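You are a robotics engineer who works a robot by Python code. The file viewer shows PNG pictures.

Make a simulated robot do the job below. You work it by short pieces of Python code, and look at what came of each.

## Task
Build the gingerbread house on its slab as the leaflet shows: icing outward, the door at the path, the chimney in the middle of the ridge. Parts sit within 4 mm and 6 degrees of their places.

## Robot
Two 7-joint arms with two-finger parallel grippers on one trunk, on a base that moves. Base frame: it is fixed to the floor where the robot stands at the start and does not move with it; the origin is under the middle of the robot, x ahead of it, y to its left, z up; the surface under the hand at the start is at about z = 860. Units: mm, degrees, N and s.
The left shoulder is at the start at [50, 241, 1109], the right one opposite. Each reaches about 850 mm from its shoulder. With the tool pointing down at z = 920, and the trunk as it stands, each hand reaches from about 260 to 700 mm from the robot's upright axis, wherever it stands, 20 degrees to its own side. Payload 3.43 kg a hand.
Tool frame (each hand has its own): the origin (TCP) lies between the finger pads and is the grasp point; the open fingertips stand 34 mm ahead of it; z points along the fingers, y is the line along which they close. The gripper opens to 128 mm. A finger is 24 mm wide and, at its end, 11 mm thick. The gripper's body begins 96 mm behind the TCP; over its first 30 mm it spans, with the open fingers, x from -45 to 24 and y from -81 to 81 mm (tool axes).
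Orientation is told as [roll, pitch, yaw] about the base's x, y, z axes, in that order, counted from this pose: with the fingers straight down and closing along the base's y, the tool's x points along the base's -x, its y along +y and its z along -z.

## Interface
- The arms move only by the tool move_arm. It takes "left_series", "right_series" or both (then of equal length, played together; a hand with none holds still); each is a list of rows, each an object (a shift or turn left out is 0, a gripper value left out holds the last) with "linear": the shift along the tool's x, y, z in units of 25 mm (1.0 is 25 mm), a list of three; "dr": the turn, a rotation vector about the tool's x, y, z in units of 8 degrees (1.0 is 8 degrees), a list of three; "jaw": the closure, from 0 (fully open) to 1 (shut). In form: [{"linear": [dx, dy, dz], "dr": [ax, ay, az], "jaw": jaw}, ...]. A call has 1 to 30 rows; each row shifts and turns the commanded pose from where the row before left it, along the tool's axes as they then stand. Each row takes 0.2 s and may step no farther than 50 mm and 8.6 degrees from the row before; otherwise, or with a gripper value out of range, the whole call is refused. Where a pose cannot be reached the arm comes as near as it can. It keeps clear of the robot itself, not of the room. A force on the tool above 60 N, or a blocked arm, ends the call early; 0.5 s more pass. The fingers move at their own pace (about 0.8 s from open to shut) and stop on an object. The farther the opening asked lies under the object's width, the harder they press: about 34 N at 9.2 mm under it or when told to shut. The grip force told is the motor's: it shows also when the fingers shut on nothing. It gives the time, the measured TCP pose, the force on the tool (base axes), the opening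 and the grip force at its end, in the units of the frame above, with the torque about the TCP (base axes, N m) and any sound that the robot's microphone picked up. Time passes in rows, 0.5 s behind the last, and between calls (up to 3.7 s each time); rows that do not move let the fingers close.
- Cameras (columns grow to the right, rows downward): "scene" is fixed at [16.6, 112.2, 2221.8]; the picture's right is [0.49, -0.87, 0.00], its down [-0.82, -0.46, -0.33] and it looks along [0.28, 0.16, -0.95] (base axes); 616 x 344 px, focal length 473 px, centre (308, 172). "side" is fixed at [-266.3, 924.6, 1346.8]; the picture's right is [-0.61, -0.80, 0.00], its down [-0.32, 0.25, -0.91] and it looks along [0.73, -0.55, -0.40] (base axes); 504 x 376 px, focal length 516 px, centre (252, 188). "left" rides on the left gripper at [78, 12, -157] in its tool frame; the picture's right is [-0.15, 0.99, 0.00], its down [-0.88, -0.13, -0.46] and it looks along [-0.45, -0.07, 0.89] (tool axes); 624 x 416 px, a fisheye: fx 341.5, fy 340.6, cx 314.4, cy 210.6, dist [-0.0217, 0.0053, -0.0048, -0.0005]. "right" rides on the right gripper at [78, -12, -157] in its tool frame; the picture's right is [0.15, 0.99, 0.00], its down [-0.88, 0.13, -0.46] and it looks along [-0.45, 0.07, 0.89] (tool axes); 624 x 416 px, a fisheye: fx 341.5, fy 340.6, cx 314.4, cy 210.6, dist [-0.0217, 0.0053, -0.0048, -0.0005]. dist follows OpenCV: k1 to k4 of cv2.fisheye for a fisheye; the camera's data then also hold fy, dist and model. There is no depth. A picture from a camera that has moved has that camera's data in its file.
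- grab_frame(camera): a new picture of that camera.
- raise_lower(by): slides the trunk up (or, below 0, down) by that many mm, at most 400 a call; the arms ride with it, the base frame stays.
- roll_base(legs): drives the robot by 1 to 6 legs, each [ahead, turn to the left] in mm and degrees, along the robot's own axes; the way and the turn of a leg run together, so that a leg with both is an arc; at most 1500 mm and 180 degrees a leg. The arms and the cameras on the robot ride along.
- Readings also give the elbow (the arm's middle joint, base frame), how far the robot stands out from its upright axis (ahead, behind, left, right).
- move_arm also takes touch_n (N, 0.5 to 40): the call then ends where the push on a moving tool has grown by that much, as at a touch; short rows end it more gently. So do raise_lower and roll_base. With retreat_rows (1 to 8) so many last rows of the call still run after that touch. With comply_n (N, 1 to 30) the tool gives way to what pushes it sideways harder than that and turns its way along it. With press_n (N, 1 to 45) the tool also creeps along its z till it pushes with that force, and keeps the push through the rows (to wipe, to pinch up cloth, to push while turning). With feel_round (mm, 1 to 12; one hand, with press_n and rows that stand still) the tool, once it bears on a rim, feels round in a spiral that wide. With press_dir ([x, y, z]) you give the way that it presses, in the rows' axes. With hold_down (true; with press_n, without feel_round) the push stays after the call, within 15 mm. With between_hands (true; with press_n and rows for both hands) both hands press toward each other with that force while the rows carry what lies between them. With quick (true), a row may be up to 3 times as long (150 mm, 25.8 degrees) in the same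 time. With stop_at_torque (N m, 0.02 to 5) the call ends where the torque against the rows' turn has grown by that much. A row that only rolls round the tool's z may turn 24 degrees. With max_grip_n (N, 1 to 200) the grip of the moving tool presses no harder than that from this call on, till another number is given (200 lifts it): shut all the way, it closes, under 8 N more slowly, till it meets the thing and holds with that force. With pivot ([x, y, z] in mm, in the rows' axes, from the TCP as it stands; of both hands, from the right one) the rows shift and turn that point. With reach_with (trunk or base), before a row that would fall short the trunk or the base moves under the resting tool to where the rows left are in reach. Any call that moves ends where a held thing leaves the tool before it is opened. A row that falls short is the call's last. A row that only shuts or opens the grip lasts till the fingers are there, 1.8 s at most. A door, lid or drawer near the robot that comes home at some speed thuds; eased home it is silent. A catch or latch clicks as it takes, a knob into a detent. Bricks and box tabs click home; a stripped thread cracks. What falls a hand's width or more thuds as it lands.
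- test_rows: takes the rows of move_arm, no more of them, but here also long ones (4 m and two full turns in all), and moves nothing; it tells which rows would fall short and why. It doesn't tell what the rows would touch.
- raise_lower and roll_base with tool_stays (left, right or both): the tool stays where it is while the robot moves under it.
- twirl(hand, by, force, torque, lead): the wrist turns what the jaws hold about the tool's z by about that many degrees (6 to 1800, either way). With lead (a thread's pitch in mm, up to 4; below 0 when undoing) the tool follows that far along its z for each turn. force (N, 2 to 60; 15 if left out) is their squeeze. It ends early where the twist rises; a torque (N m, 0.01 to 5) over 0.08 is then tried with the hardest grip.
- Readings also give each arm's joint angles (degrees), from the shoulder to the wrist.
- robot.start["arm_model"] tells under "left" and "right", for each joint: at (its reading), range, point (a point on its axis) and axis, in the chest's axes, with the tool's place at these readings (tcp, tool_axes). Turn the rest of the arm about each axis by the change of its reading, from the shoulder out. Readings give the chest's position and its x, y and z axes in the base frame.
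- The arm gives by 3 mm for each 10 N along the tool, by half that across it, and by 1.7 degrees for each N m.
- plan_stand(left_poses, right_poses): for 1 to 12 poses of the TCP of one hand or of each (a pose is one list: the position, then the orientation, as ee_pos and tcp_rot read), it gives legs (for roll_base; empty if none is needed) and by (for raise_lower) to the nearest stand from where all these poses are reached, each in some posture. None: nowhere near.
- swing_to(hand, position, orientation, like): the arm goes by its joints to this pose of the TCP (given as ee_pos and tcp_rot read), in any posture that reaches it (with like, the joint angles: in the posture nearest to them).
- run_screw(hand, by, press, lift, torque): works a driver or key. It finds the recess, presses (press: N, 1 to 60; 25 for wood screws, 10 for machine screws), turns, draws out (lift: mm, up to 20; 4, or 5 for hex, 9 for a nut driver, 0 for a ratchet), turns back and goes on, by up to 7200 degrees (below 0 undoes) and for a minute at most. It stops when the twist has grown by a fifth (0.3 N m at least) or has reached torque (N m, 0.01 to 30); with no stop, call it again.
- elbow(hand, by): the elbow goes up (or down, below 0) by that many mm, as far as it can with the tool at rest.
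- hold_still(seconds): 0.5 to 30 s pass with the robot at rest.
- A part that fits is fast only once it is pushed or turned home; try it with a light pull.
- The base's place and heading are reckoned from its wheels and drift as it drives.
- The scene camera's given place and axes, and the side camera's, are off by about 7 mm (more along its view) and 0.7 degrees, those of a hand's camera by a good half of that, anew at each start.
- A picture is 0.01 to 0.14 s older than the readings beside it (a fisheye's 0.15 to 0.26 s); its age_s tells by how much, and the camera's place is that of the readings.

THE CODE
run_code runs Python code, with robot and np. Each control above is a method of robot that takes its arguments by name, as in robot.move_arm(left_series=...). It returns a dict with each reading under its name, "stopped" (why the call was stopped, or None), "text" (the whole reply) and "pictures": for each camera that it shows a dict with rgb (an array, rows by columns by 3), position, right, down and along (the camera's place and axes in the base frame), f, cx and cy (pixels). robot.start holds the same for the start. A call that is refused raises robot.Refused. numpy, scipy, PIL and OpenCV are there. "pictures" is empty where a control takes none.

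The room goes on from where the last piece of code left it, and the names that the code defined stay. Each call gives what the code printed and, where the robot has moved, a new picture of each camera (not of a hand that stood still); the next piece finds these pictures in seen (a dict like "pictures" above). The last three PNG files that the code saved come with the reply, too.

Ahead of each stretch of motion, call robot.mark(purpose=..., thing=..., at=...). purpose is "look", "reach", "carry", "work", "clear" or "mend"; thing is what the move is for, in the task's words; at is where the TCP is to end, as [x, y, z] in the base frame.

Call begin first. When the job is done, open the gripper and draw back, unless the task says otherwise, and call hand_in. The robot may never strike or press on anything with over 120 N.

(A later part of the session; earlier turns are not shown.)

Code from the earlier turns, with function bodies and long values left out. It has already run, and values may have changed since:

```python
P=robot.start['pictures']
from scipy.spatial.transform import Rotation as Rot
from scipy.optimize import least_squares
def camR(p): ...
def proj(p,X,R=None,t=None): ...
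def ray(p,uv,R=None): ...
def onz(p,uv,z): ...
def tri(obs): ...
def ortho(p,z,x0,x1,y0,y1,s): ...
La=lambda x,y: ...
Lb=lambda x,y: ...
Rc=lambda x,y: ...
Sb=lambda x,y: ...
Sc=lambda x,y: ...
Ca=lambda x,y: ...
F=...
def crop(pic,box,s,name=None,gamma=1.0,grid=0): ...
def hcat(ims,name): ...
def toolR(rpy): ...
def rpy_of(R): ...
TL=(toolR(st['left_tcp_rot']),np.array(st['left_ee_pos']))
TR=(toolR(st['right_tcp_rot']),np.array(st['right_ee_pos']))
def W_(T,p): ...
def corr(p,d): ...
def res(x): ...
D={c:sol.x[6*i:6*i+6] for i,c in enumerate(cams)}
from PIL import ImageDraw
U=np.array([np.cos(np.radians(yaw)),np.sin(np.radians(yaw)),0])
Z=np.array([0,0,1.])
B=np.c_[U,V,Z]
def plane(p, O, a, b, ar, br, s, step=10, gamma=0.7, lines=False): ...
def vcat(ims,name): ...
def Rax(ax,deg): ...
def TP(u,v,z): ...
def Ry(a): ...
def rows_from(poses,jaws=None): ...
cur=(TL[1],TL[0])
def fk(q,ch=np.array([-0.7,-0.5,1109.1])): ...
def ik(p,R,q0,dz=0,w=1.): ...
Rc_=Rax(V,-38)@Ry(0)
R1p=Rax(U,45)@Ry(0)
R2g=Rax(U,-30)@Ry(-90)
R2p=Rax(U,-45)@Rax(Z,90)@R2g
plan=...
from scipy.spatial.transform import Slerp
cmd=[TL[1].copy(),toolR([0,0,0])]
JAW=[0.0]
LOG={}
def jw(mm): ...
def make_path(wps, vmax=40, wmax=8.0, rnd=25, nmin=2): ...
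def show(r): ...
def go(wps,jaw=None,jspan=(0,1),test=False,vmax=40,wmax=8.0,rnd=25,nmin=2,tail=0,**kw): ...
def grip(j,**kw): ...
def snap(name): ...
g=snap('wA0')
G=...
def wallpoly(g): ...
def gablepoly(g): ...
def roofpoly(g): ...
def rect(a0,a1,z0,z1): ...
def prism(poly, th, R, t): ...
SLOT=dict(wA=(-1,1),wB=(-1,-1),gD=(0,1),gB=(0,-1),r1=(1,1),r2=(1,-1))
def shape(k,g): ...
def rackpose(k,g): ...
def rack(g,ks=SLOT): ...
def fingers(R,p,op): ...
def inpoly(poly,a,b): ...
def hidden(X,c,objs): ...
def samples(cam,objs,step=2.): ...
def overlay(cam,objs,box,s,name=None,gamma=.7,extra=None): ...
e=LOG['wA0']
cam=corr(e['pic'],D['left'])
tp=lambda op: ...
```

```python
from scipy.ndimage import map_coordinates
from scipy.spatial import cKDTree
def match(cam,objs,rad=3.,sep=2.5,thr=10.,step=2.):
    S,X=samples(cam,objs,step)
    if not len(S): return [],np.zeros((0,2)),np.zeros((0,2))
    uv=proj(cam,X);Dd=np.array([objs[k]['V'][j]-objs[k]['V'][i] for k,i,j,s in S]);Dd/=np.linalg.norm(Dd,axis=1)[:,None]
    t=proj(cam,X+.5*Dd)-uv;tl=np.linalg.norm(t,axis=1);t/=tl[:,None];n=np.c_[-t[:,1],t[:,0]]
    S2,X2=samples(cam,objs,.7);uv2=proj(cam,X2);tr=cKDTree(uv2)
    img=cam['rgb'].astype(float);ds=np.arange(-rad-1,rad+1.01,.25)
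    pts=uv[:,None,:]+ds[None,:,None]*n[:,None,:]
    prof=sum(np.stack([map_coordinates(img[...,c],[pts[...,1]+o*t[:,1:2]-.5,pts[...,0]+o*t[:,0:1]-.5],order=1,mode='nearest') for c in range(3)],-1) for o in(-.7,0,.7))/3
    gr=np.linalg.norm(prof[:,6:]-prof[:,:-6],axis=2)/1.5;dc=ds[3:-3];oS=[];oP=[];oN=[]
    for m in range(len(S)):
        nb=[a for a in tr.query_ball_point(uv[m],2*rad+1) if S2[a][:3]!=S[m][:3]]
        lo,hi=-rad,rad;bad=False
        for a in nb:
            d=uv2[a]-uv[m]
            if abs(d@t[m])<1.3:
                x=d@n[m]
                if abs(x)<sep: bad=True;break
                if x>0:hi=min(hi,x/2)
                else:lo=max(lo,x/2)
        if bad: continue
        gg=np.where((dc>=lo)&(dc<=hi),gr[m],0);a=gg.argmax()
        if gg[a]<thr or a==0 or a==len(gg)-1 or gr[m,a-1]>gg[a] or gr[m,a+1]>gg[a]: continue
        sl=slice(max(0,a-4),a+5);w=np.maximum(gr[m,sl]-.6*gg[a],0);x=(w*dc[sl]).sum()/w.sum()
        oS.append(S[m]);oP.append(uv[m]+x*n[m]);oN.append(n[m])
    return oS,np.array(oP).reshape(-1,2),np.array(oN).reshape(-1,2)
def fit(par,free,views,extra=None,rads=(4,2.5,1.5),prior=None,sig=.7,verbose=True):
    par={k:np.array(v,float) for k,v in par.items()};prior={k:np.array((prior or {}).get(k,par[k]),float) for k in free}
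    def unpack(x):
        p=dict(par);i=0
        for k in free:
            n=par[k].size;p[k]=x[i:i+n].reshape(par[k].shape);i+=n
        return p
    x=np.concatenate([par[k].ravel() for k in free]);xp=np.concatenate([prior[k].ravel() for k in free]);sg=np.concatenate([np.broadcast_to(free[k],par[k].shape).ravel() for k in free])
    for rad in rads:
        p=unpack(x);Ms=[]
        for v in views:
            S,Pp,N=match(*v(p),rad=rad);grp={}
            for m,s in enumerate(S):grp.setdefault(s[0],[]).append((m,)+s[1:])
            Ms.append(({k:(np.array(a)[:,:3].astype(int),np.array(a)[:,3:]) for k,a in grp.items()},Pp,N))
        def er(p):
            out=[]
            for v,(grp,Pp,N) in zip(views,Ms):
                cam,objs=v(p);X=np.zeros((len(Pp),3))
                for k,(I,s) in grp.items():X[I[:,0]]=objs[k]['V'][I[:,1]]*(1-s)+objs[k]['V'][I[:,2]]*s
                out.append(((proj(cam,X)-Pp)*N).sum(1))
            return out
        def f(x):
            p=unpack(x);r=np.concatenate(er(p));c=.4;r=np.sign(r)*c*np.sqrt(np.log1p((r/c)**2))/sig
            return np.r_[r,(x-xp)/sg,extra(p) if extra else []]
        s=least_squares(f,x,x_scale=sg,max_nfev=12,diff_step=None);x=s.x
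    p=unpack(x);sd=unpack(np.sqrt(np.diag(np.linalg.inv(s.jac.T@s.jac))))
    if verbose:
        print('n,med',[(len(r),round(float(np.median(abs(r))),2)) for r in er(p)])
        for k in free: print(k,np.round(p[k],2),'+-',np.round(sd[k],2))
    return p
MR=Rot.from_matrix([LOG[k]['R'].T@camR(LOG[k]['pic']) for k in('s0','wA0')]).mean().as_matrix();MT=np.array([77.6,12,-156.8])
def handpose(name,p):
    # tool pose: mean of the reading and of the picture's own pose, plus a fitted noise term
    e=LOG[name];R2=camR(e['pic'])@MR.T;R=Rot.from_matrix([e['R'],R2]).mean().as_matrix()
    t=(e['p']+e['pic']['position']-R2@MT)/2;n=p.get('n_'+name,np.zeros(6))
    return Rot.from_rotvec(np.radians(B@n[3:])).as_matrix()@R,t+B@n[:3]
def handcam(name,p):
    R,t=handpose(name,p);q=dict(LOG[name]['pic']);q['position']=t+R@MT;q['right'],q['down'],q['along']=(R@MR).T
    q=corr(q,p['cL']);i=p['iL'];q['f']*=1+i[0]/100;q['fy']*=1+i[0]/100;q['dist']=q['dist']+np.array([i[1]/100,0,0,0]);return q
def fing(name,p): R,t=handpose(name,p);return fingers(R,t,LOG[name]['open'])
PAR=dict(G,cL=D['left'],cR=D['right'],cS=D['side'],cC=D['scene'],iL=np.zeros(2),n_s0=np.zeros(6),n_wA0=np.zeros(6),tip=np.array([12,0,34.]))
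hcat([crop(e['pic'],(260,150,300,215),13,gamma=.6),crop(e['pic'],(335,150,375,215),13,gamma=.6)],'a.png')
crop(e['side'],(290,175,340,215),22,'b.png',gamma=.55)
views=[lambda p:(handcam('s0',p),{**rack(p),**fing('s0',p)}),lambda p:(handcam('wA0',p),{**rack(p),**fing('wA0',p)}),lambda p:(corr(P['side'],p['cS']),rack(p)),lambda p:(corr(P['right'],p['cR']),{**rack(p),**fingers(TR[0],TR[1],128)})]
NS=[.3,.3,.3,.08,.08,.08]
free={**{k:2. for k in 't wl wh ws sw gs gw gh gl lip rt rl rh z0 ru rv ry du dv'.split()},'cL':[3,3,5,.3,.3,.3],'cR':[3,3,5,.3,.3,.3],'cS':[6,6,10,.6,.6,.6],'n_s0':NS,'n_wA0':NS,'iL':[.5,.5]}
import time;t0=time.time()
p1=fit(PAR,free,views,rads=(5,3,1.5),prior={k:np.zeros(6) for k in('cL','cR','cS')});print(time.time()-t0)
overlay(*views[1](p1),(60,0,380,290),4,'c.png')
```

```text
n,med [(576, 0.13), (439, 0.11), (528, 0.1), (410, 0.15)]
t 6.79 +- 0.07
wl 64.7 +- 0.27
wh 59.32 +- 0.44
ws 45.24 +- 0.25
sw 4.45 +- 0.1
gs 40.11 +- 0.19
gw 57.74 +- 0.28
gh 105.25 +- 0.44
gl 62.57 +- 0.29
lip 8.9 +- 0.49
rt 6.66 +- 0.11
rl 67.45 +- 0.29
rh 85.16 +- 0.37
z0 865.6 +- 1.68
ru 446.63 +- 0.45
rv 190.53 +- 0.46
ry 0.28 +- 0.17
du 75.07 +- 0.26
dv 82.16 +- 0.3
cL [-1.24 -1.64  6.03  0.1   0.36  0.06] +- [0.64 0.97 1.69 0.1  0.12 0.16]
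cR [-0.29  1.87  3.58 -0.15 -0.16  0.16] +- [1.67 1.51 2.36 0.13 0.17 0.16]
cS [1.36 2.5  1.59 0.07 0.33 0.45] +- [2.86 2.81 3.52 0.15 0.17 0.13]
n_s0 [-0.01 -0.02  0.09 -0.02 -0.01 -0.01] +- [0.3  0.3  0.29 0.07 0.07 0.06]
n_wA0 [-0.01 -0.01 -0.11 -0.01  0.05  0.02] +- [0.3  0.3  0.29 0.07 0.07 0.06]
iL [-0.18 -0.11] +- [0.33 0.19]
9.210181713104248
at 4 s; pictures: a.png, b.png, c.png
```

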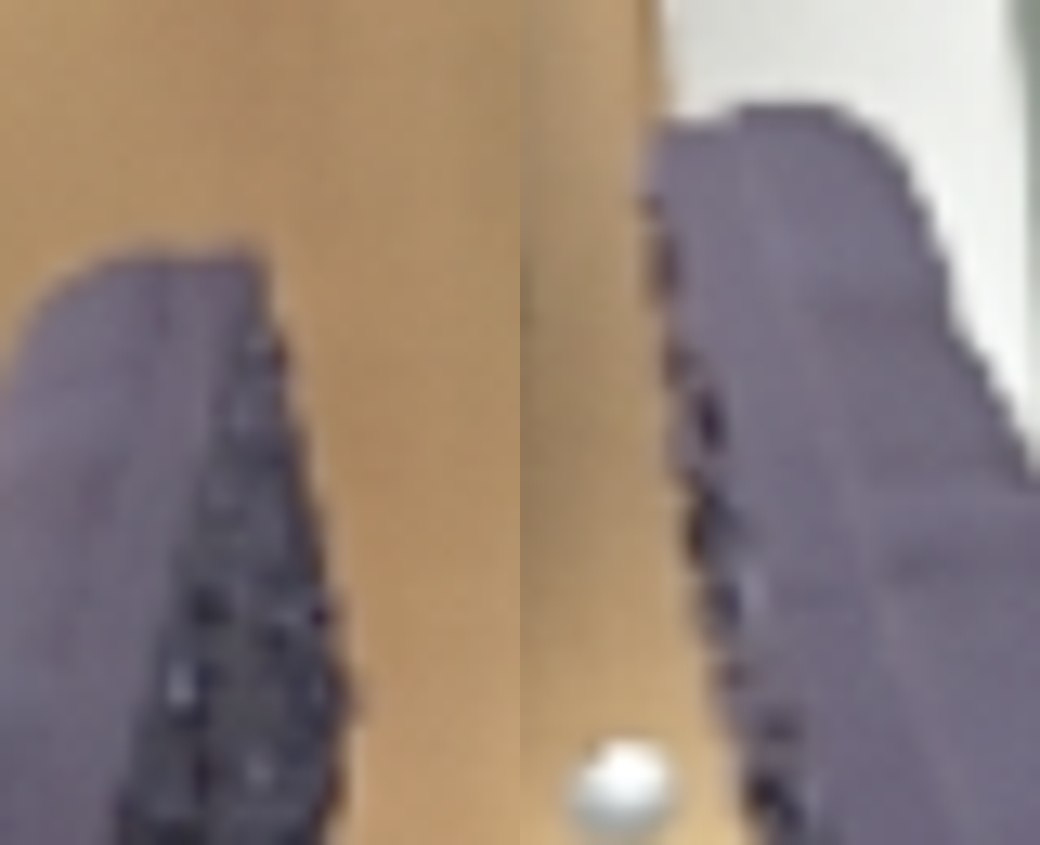

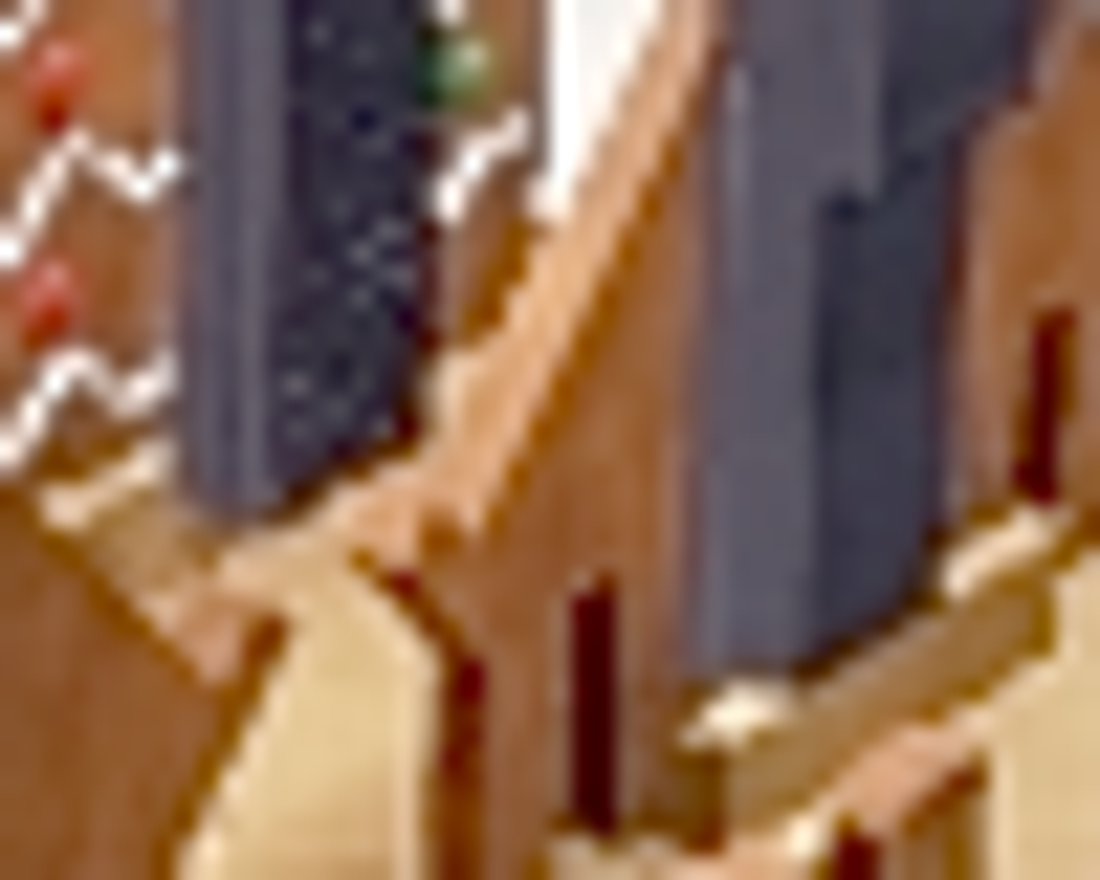

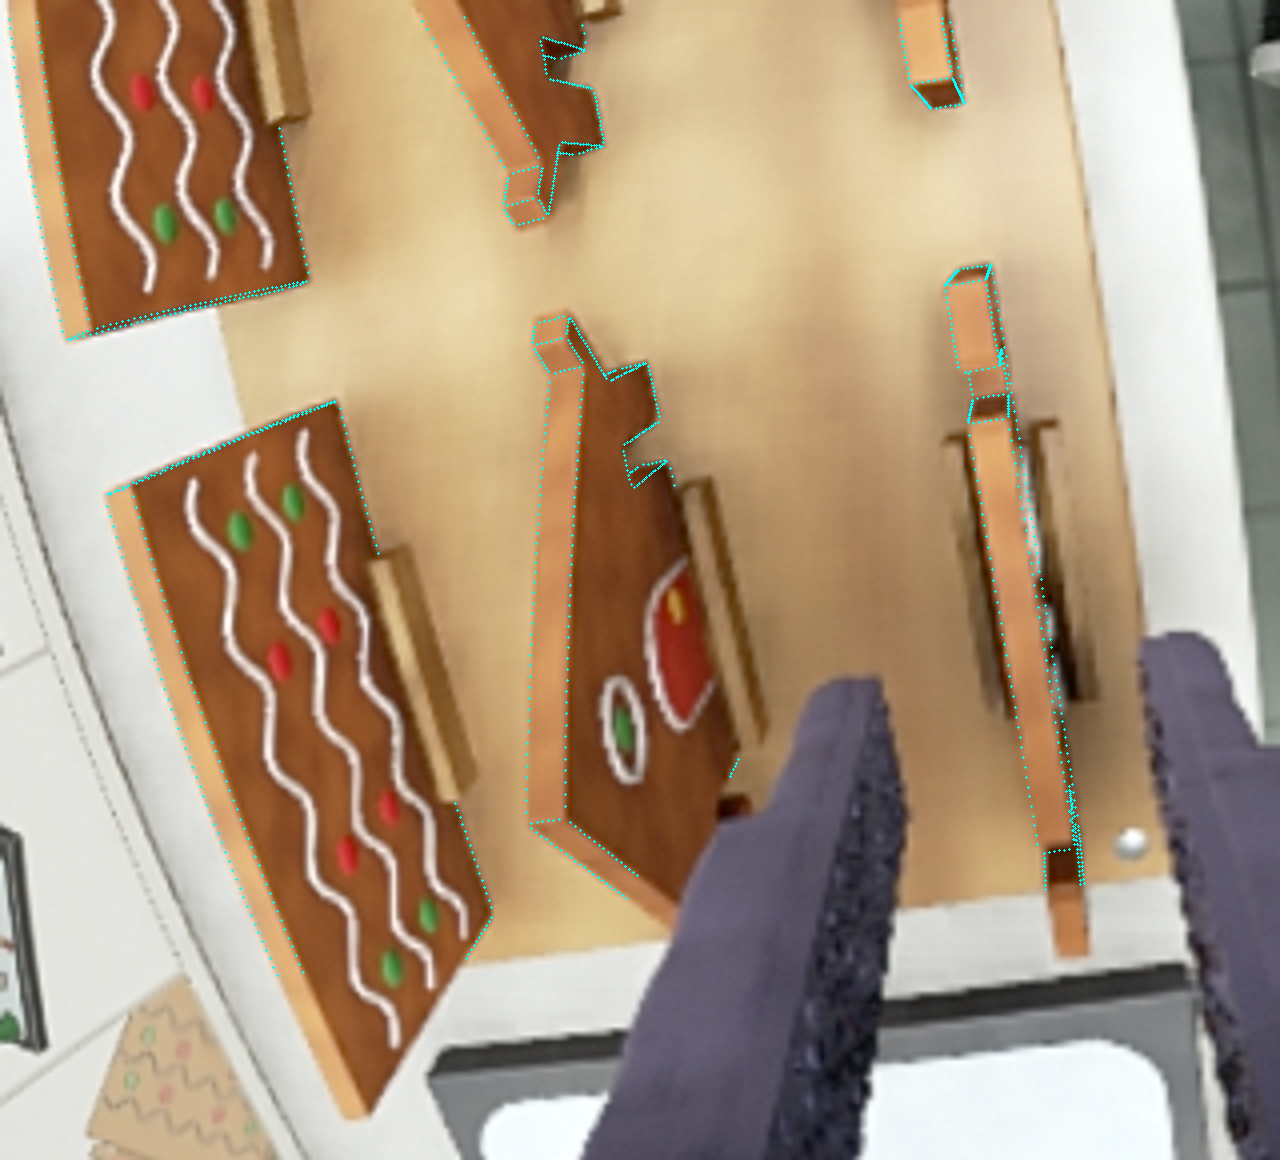

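```python
TIPS=[('s0','pic',(1,-1),(185+303/14,170+157/14),.5),('s0','pic',(-1,-1),(185+432/14,170+628/14),1.),('s0','pic',(1,1),(410+168/14,140+148/14),.5),('s0','pic',(-1,1),(410+183/14,140+662/14),.5),
('wA0','pic',(1,-1),(260+265/13,150+252/13),.5),('wA0','pic',(-1,-1),(260+353/13,150+720/13),1.),('wA0','pic',(1,1),(335+118/13,150+125/13),.5),
('s0','side',(-1,-1),(190+818/8,678/8),.7),('s0','side',(1,-1),(190+895/8,700/8),1.),('s0','side',(1,1),(190+378/8,793/8),.7),
('wA0','side',(-1,-1),(290+272/22,175+535/22),.7),('wA0','side',(-1,1),(290+690/22,175+650/22),.8)]
def tipres(p):
    r=[]
    for n,c,(sx,sy),uv,s in TIPS:
        R,t=handpose(n,p);X=t+R@np.array([sx*p['tip'][0],sy*(LOG[n]['open']/2+p['tip'][1]),p['tip'][2]])
        cam=handcam(n,p) if c=='pic' else corr(P['side'],p['cS']);r+=list((proj(cam,X)[0]-uv)/s)
    return np.array(r)
free['tip']=[.5,.7,1.]
PRI={**{k:np.zeros(6) for k in('cL','cR','cS','cC','n_s0','n_wA0')},'iL':np.zeros(2),'tip':np.array([12,0,34.])}
p1=fit(p1,free,views,extra=tipres,rads=(2,1.5),prior=PRI);print(tipres(p1))
Rk,tk=rackpose('wA',p1);print(tk@B)
r=go([(tk+[0,0,66],Ry(90+float(p1['ry'])))],vmax=22)
snap('wA1')
```

```text
n,med [(580, 0.13), (430, 0.11), (542, 0.1), (418, 0.14)]
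t 6.76 +- 0.07
wl 64.52 +- 0.23
wh 59.01 +- 0.41
ws 45.1 +- 0.22
sw 4.41 +- 0.1
gs 40.03 +- 0.17
gw 57.61 +- 0.24
gh 104.87 +- 0.38
gl 62.33 +- 0.26
lip 9.54 +- 0.49
rt 6.64 +- 0.11
rl 67.26 +- 0.25
rh 84.85 +- 0.33
z0 866.81 +- 1.09
ru 446.54 +- 0.37
rv 190.84 +- 0.38
ry 0.11 +- 0.12
du 74.82 +- 0.21
dv 81.91 +- 0.24
cL [-1.34 -0.78  6.15  0.14  0.28  0.23] +- [0.4  0.53 1.11 0.09 0.1  0.1 ]
cR [ 0.86  1.52  4.18 -0.15 -0.18  0.32] +- [1.52 1.27 1.69 0.13 0.16 0.12]
cS [-1.06  1.89  4.32  0.08  0.48  0.54] +- [2.01 2.33 2.63 0.14 0.13 0.1 ]
n_s0 [ 0.01  0.11 -0.02  0.02 -0.01  0.01] +- [0.27 0.28 0.28 0.07 0.07 0.06]
n_wA0 [-0.04 -0.13  0.01 -0.01  0.02  0.02] +- [0.26 0.28 0.28 0.07 0.07 0.06]
iL [-0.11 -0.09] +- [0.29 0.19]
tip [11.79  0.69 33.92] +- [0.15 0.18 0.87]
[-0.25 -0.52  0.67  0.15 -0.37  0.4  -0.66  0.04 -0.29 -0.57  0.36 -0.18  0.94  0.88 -0.08 -0.32  0.13 -0.49  0.54  0.23 -0.53 -0.57 -1.2   0.33]
[371.57 272.62 866.81]
t 5.2 stop None uvz [372.67 272.74 933.4 ] err [1.1  0.12 0.59] rot err [-0.2  -0.1   0.14] F [ 0.68 -0.15 -0.4 ] M [ 0.02  0.02 -0.04] open 36.0 0.1 q [-0.1, 127.9, -4.0, 132.6, 117.8, -62.5, 137.2] chest [0.7, 0.0, 1108.9] [1.9, -1.5, 0.0]
["left joints allow a turn about the tool's z of: [320.0, -50.0]"]
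wA1 [  77.18   10.88 -156.15] [-0.04  0.19  0.22]
at 5 s; pictures: scene, left, side
```

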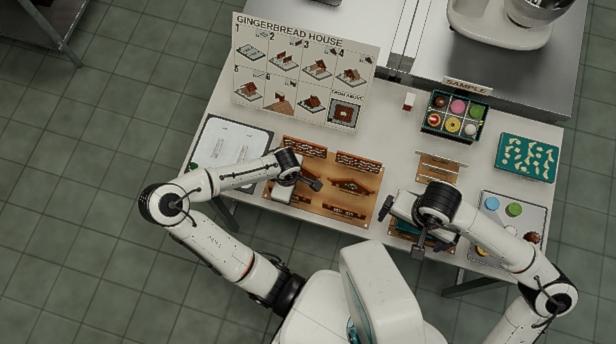

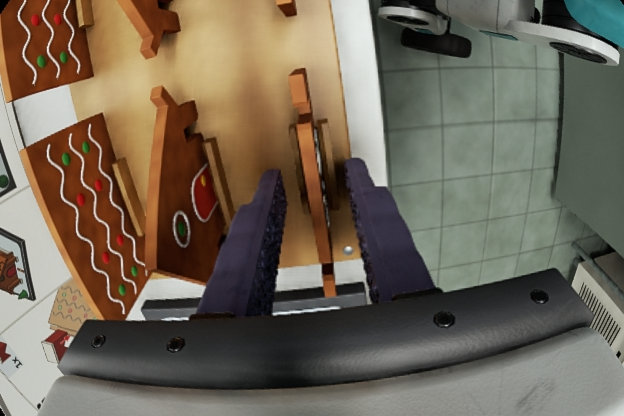

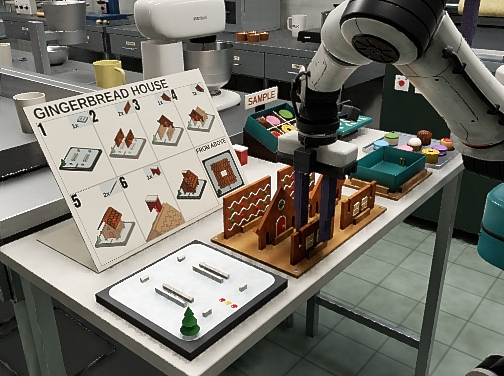

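```python
def addview(name,objf):
    p1['n_'+name]=np.zeros(6);free['n_'+name]=NS;PRI['n_'+name]=np.zeros(6)
    views.append(lambda p:(handcam(name,p),{**objf(p),**fing(name,p)}))
NS=[.4,.4,.4,.1,.1,.1]
addview('wA1',rack)
p1=fit(p1,free,views,extra=tipres,rads=(3,1.5),prior=PRI)
Rk,tk=rackpose('wA',p1);R,t=handpose('wA1',p1);off=R.T@(tk-t);print(off,(t-cmd[0])@B,np.degrees(Rot.from_matrix(R@cmd[1].T).as_rotvec())@B)
if abs(off[1])<1.2:
    r=grip(1.0,max_grip_n=20);snap('wA2')
```

```text
n,med [(573, 0.13), (425, 0.11), (547, 0.11), (403, 0.15), (369, 0.12)]
t 6.75 +- 0.05
wl 64.41 +- 0.19
wh 58.81 +- 0.38
ws 44.97 +- 0.19
sw 4.43 +- 0.08
gs 39.92 +- 0.14
gw 57.5 +- 0.19
gh 104.39 +- 0.31
gl 63.15 +- 0.2
lip 9.05 +- 0.19
rt 6.67 +- 0.1
rl 66.99 +- 0.23
rh 84.5 +- 0.26
z0 867.85 +- 1.04
ru 446.57 +- 0.33
rv 190.99 +- 0.34
ry 0.13 +- 0.12
du 74.56 +- 0.19
dv 81.61 +- 0.21
cL [-1.21 -0.66  6.8   0.17  0.25  0.2 ] +- [0.35 0.5  1.02 0.08 0.09 0.1 ]
cR [ 1.79  1.92  5.18 -0.15 -0.16  0.3 ] +- [1.47 1.26 1.63 0.13 0.16 0.12]
cS [-0.66  1.13  7.43  0.07  0.47  0.53] +- [1.97 2.27 2.37 0.14 0.12 0.1 ]
n_s0 [ 0.03  0.02 -0.04 -0.   -0.03  0.  ] +- [0.26 0.28 0.28 0.07 0.07 0.06]
n_wA0 [ 0.2  -0.26  0.4  -0.03 -0.02  0.01] +- [0.22 0.24 0.23 0.07 0.06 0.06]
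iL [-0.1  -0.04] +- [0.25 0.15]
tip [11.73  0.53 33.85] +- [0.15 0.17 0.86]
n_wA1 [-0.46  0.39 -0.66 -0.01  0.07  0.02] +- [0.24 0.25 0.29 0.08 0.07 0.06]
[ 0.73  0.41 64.55] [ 0.81  0.76 -0.41] [-0.19  0.13  0.13]
t 6.8 stop None uvz [372.16 272.75 933.1 ] err [0.59 0.13 0.29] rot err [-0.2  -0.    0.14] F [-0.38 -0.33  0.6 ] M [-0.01  0.04  0.01] open 4.9 25.8 q [-0.1, 127.9, -4.1, 132.7, 117.8, -62.5, 137.2] chest [0.7, 0.0, 1108.9] [1.9, -1.5, 0.0]
["left joints allow a turn about the tool's z of: [320.0, -50.0]"]
wA2 [  77.13   10.94 -156.13] [-0.04  0.16  0.22]
at 7 s; pictures: scene, left, side
```

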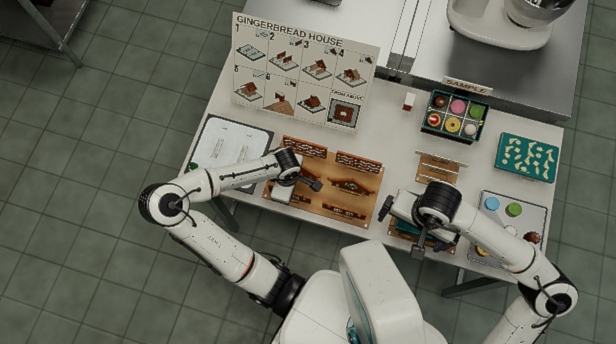

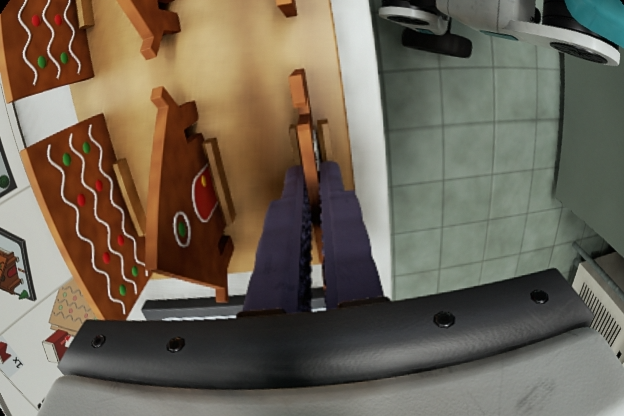

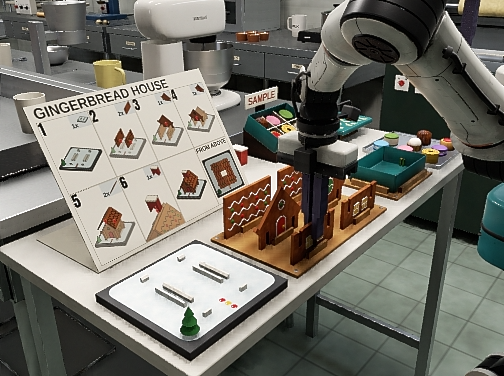

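```python
def slabpose(g): return B@Rax(Z,g['sy']),TP(g['su'],g['sv'],g['sz'])
def lines(R,t,segs):
    v=np.array(segs,float).reshape(-1,3);o=prism(rect(0,.01,-50,-49.9),.01,R,t);o['V']=v@R.T+t;o['E']=[(2*i,2*i+1) for i in range(len(segs))];return o
def slab(g,rails=False):
    R,t=slabpose(g);a,b,h=g['sb'];c,d=g['sn'];o={}
    o['slab']=lines(R,t,[[(s*a,-b,-h),(s*a,b-(50 if s<0 else 0),-h)] for s in(-1,1)]+[[(-a+(50 if s>0 else 0),s*b,-h),(a,s*b,-h)] for s in(-1,1)]+[[(s*c,-70,0),(s*c,60,0)] for s in(-1,1)]+[[(-55,s*d,0),(65,s*d,0)] for s in(-1,1)])
    pre='' if rails else '_';gi,gw,h1,h2,hl,su_=g['rail']
    for s in(-1,1):
        for q in(-1,1):
            y=s*g['gs']+q*(gi+gw/2);o[pre+'sr%d%d'%(s,q)]=prism(np.array([(y-gw/2,0),(y+gw/2,0),(y+gw/2,h1),(y,h2),(y-gw/2,h1)]),2*hl,R,t)
            y=q*(su_+gw/2);o[pre+'ss%d%d'%(s,q)]=prism(np.array([(y-gw/2,0),(y+gw/2,0),(y+gw/2,h1),(y,h2),(y-gw/2,h1)]),14,R@Rax(Z,90),t+R[:,1]*s*g['gs'])
    return o
p1.update(sb=np.array([104,110,2.]),sn=np.array([95,100.]),rail=np.array([4.3,4,6,8,32,66.5]),cand=np.array([-74,12,1.]),sz=np.array(876.))
def candres(p):
    R,t=slabpose(p);r=[]
    for i in range(3):
        X=t+R@np.array([p['cand'][0]+(i-1)*p['cand'][1],0,p['cand'][2]]);f=F['candy%d'%(i+1)]
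        for c,cam in(('left',handcam('s0',p)),('right',corr(P['right'],p['cR'])),('side',corr(P['side'],p['cS']))): r+=list((proj(cam,X)[0]-f[c])/.3)
    return np.array(r)
views[0]=lambda p:(handcam('s0',p),{**rack(p),**slab(p),**fing('s0',p)});views[2]=lambda p:(corr(P['side'],p['cS']),{**rack(p),**slab(p)});views[3]=lambda p:(corr(P['right'],p['cR']),{**rack(p),**slab(p),**fingers(TR[0],TR[1],128)})
fs=dict(su=3,sv=3,sy=1,sz=4,sb=3,sn=3,cand=2)
p1=fit(p1,fs,[views[0],views[2],views[3]],extra=candres,rads=(3,2))
free.update(fs);ex=lambda p:np.r_[tipres(p),candres(p)]
PRI.update(du=75.,dv=82.,gs=40.,wh=60.);free.update(du=.2,gs=.2,wh=.5)
p1=fit(p1,free,views,extra=ex,rads=(2,1.5),prior=PRI)
overlay(handcam('s0',p1),slab(p1,True),(320,0,520,180),6,'a.png',gamma=2.5)
overlay(corr(P['side'],p1['cS']),slab(p1,True),(85,230,305,365),6,'b.png',gamma=1.5)
```

```text
n,med [(913, 0.15), (742, 0.12), (672, 0.14)]
su 449.56 +- 0.09
sv 491.95 +- 0.07
sy 0.01 +- 0.06
sz 877.51 +- 0.16
sb [103.99 109.54   2.71] +- [0.1  0.11 0.19]
sn [ 94.66 100.05] +- [0.1  0.13]
cand [-73.33  11.88   0.09] +- [0.2 0.2 0.3]
n,med [(923, 0.14), (428, 0.11), (746, 0.12), (683, 0.14), (366, 0.12)]
t 6.77 +- 0.05
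wl 64.51 +- 0.15
wh 59.3 +- 0.29
ws 44.98 +- 0.17
sw 4.46 +- 0.08
gs 39.97 +- 0.11
gw 57.59 +- 0.16
gh 104.77 +- 0.26
gl 63.31 +- 0.16
lip 9.03 +- 0.19
rt 6.68 +- 0.1
rl 67.15 +- 0.2
rh 84.73 +- 0.22
z0 867.35 +- 0.95
ru 446.73 +- 0.31
rv 190.84 +- 0.31
ry 0.11 +- 0.11
du 74.78 +- 0.12
dv 81.77 +- 0.15
cL [-1.27 -0.51  6.52  0.17  0.27  0.22] +- [0.32 0.49 0.97 0.08 0.08 0.1 ]
cR [ 1.05  1.84  4.52 -0.14 -0.16  0.35] +- [1.02 1.04 1.43 0.1  0.12 0.11]
cS [0.35 0.32 3.83 0.03 0.39 0.53] +- [1.8  1.76 1.74 0.1  0.11 0.08]
n_s0 [ 0.07  0.12  0.08 -0.01 -0.05 -0.  ] +- [0.26 0.27 0.28 0.06 0.07 0.06]
n_wA0 [ 0.19 -0.31  0.36 -0.05 -0.02  0.01] +- [0.22 0.23 0.23 0.07 0.06 0.06]
iL [-0.17  0.05] +- [0.19 0.14]
tip [11.74  0.56 33.51] +- [0.15 0.17 0.85]
n_wA1 [-0.52  0.32 -0.75 -0.02  0.09  0.03] +- [0.23 0.25 0.29 0.08 0.07 0.06]
su 449.91 +- 0.52
sv 492.59 +- 0.53
sy 0.03 +- 0.13
sz 876.99 +- 0.98
sb [104.35 109.77   2.77] +- [0.22 0.25 0.19]
sn [ 94.93 100.25] +- [0.2  0.24]
cand [-73.6   11.92   0.24] +- [0.23 0.2  0.32]
at 7 s; pictures: a.png, b.png
```

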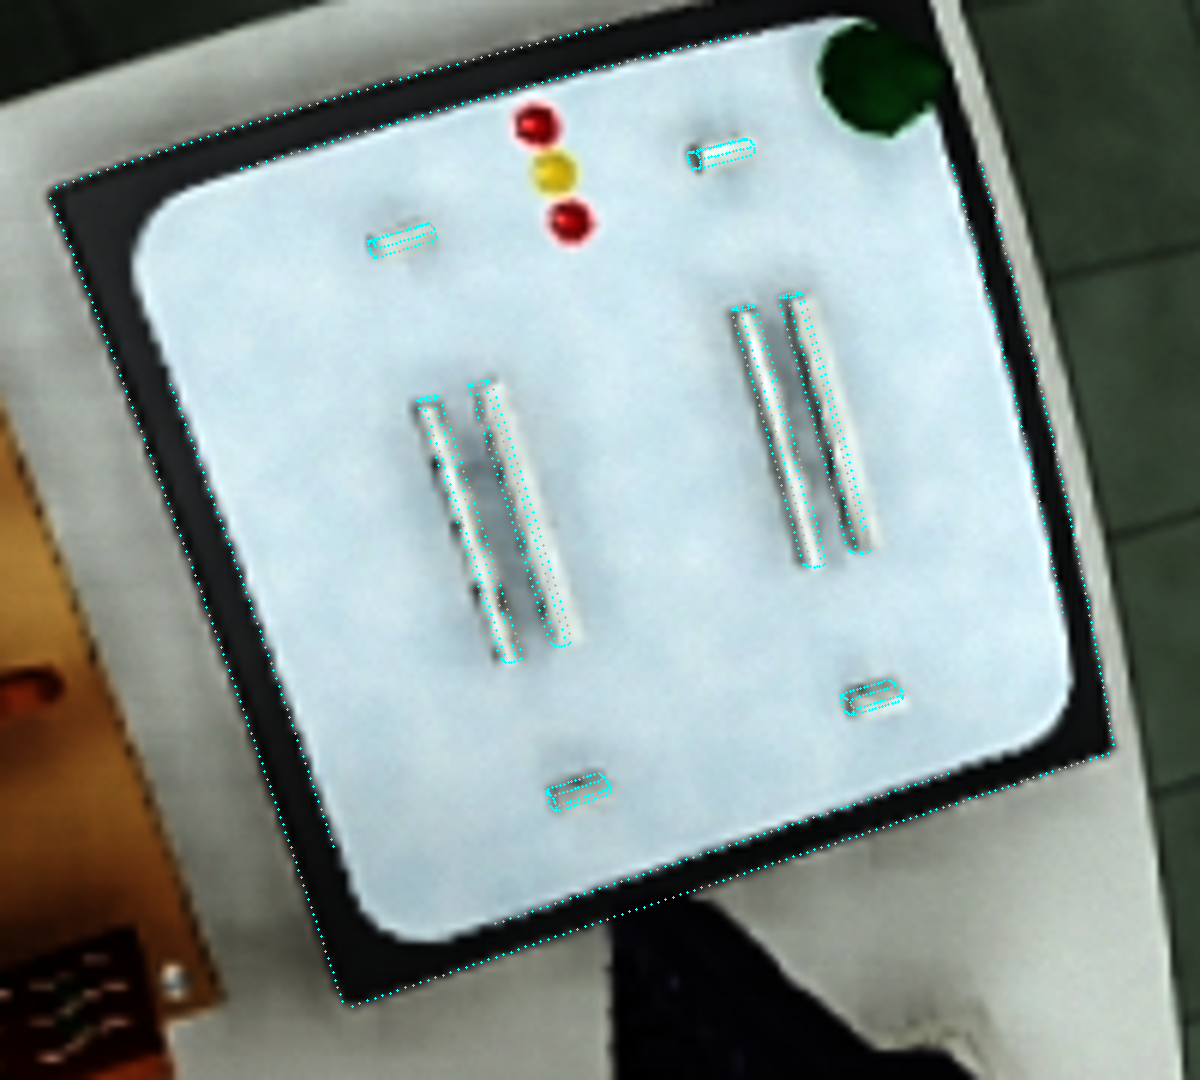

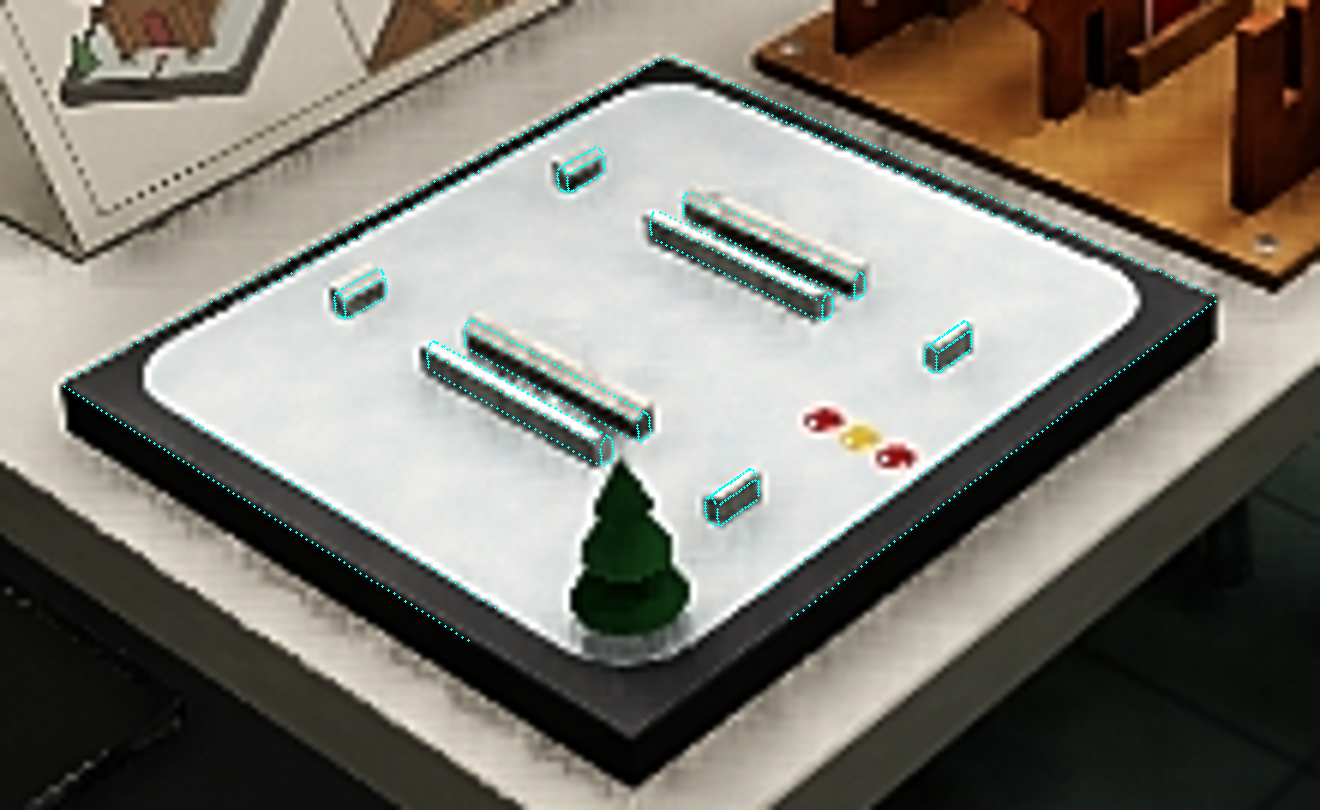

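```python
robot.mark(purpose='carry',thing='first side wall',at=[float(x) for x in TP(450.5,532.6,941)])
c0=cmd[0].copy()
r=go([(c0+[0,0,32],cmd[1]),(TP(374,320,985),Ry(80)),(TP(447,528,985),Ry(3)),(TP(450.5,532.6,958),Ry(0))],vmax=32,wmax=7,rnd=14)
snap('wA3')
```

```text
17 rows: every row is in reach
t 10.6 stop None uvz [449.85 531.55 959.  ] err [-0.65 -1.05  1.  ] rot err [ 0.    0.   -0.25] F [-0.27  0.16 -0.8 ] M [ 0.04  0.   -0.02] open 4.9 20.7 q [26.4, 105.6, -27.1, 86.1, 104.0, -91.2, 1.5] chest [0.8, 0.1, 1108.9] [1.9, -1.5, 0.0]
["left joints allow a turn about the tool's z of: [170.0, -200.0]"]
wA3 [  76.43   12.78 -156.9 ] [0.17 0.1  0.08]
at 11 s; pictures: scene, left, side
```

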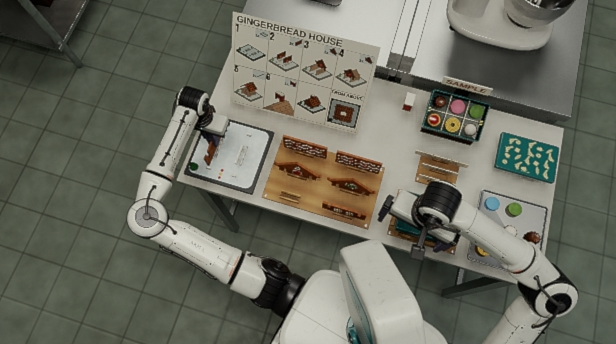

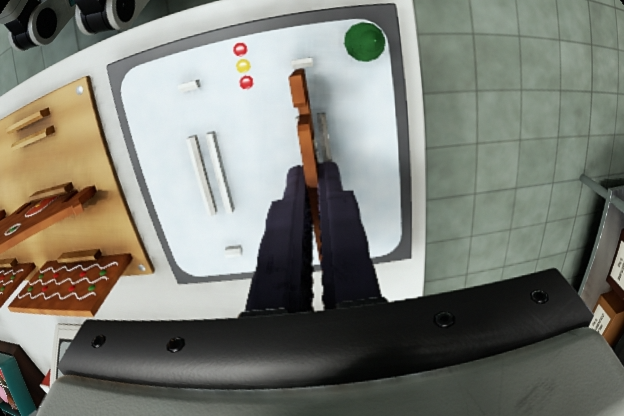

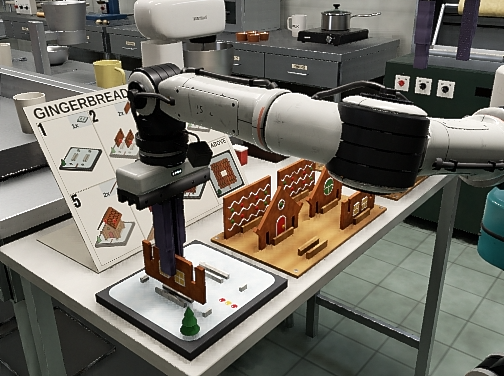

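```python
HOLD={}
def sethold(k,name):
    Rk,tk=rackpose(k,p1);R,t=handpose(name,p1);HOLD[k]=(R.T@Rk,R.T@(tk-t));p1['h_'+k]=np.zeros(6);PRI['h_'+k]=np.zeros(6);free['h_'+k]=[.5,.4,.4,.3,.3,.3]
def shift(R,t,h): return R@Rot.from_rotvec(np.radians(h[3:])).as_matrix(),t+R@h[:3]
def heldpose(k,name,p):
    R,t=handpose(name,p);return shift(R@HOLD[k][0],t+R@HOLD[k][1],p['h_'+k])
def held(k,name,p): return {k:prism(*shape(k,p),*heldpose(k,name,p))}
def addside(name,objf): views.append(lambda p:(corr(LOG[name]['side'],p['cS']),{**objf(p),**fing(name,p)}))
def goal(k,p):
    R,t=slabpose(p)
    if k=='wA': return R@Rax(Z,-90),t+R@np.array([0,p['gs'],0])
    if k=='wB': return R@Rax(Z,90),t+R@np.array([0,-p['gs'],0])
    if k=='gB': return R@Rax(Z,180),t+R@np.array([p['ws'],0,0])
    if k=='gD': return R,t+R@np.array([-p['ws'],0,0])
    s=1 if k=='r1' else -1;d=p['rt']/2/2**.5
    return R@Rax([1,0,0],45*s)@Rax(Z,-90*s),t+R@np.array([0,s*(p['gl']+d),p['gh']-p['gl']+d])
def rel(a,b): return (a[1]-b[1])@B,np.degrees(Rot.from_matrix(a[0]@b[0].T).as_rotvec())@B
sethold('wA','wA1')
addview('wA3',lambda p:{**rack(p,['gD','r1','gB','r2','wB']),**slab(p),**held('wA','wA3',p)});addside('wA3',lambda p:held('wA','wA3',p))
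p1=fit(p1,{k:free[k] for k in('n_wA3','h_wA')},views[-2:],rads=(4,2),prior=PRI)
t0=time.time();p1=fit(p1,free,views,extra=ex,rads=(2,1.5),prior=PRI);print(time.time()-t0)
print(rel(heldpose('wA','wA3',p1),goal('wA',p1)));print(rel(handpose('wA3',p1),cmd[::-1]))
c,o=views[-2](p1);overlay(c,{**o,**slab(p1,True)},(100,0,430,290),4,'a.png',gamma=1.3)
overlay(*views[-1](p1),(120,225,250,335),9,'b.png')
```

```text
n,med [(414, 0.32), (134, 0.34)]
n_wA3 [-0.46 -0.25  1.47 -0.32  0.02  0.3 ] +- [0.15 0.15 0.19 0.07 0.07 0.03]
h_wA [ 0.07  0.14 -0.91 -0.17  0.12 -0.38] +- [0.19 0.17 0.29 0.18 0.18 0.15]
n,med [(918, 0.14), (421, 0.12), (752, 0.12), (674, 0.15), (363, 0.14), (410, 0.14), (143, 0.2)]
t 6.81 +- 0.05
wl 64.57 +- 0.12
wh 59.14 +- 0.25
ws 44.9 +- 0.15
sw 4.46 +- 0.07
gs 40.02 +- 0.1
gw 57.7 +- 0.15
gh 105.02 +- 0.23
gl 63.42 +- 0.13
lip 9.04 +- 0.19
rt 6.68 +- 0.1
rl 67.3 +- 0.19
rh 84.92 +- 0.2
z0 868.37 +- 0.56
ru 446.89 +- 0.29
rv 190.65 +- 0.28
ry 0.12 +- 0.08
du 74.94 +- 0.1
dv 81.89 +- 0.12
cL [-1.08  0.04  4.13  0.14  0.23  0.13] +- [0.28 0.38 0.63 0.07 0.07 0.08]
cR [ 1.21  2.31  2.7  -0.15 -0.24  0.35] +- [0.96 0.93 1.29 0.1  0.11 0.08]
cS [0.7  0.34 1.33 0.09 0.36 0.54] +- [1.36 1.44 1.29 0.09 0.09 0.06]
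n_s0 [ 0.13  0.34  0.06  0.02 -0.06 -0.09] +- [0.24 0.26 0.27 0.06 0.06 0.05]
n_wA0 [ 0.13 -0.33  0.13 -0.07  0.03 -0.  ] +- [0.22 0.23 0.22 0.07 0.06 0.05]
iL [-0.01  0.16] +- [0.16 0.12]
tip [11.77  0.75 32.27] +- [0.14 0.16 0.59]
n_wA1 [-0.53  0.39 -1.19 -0.03  0.14 -0.  ] +- [0.23 0.24 0.27 0.08 0.07 0.06]
su 450.41 +- 0.34
sv 492.92 +- 0.32
sy -0.02 +- 0.09
sz 877.08 +- 0.55
sb [104.71 109.7    2.64] +- [0.16 0.18 0.16]
sn [ 95.01 100.17] +- [0.15 0.16]
cand [-73.88  11.94   0.57] +- [0.22 0.2  0.31]
h_wA [ 0.07  0.03 -0.3  -0.15  0.09 -0.25] +- [0.22 0.23 0.37 0.18 0.19 0.16]
n_wA3 [-0.   -0.42  0.8  -0.18 -0.01  0.2 ] +- [0.33 0.33 0.29 0.08 0.08 0.06]
23.6171875
(array([-0.94, -0.94, 17.36]), array([-0.15,  0.03, -0.4 ]))
(array([-0.32, -0.8 ,  1.7 ]), array([-0.09,  0.08, -0.04]))
at 11 s; pictures: a.png, b.png
```

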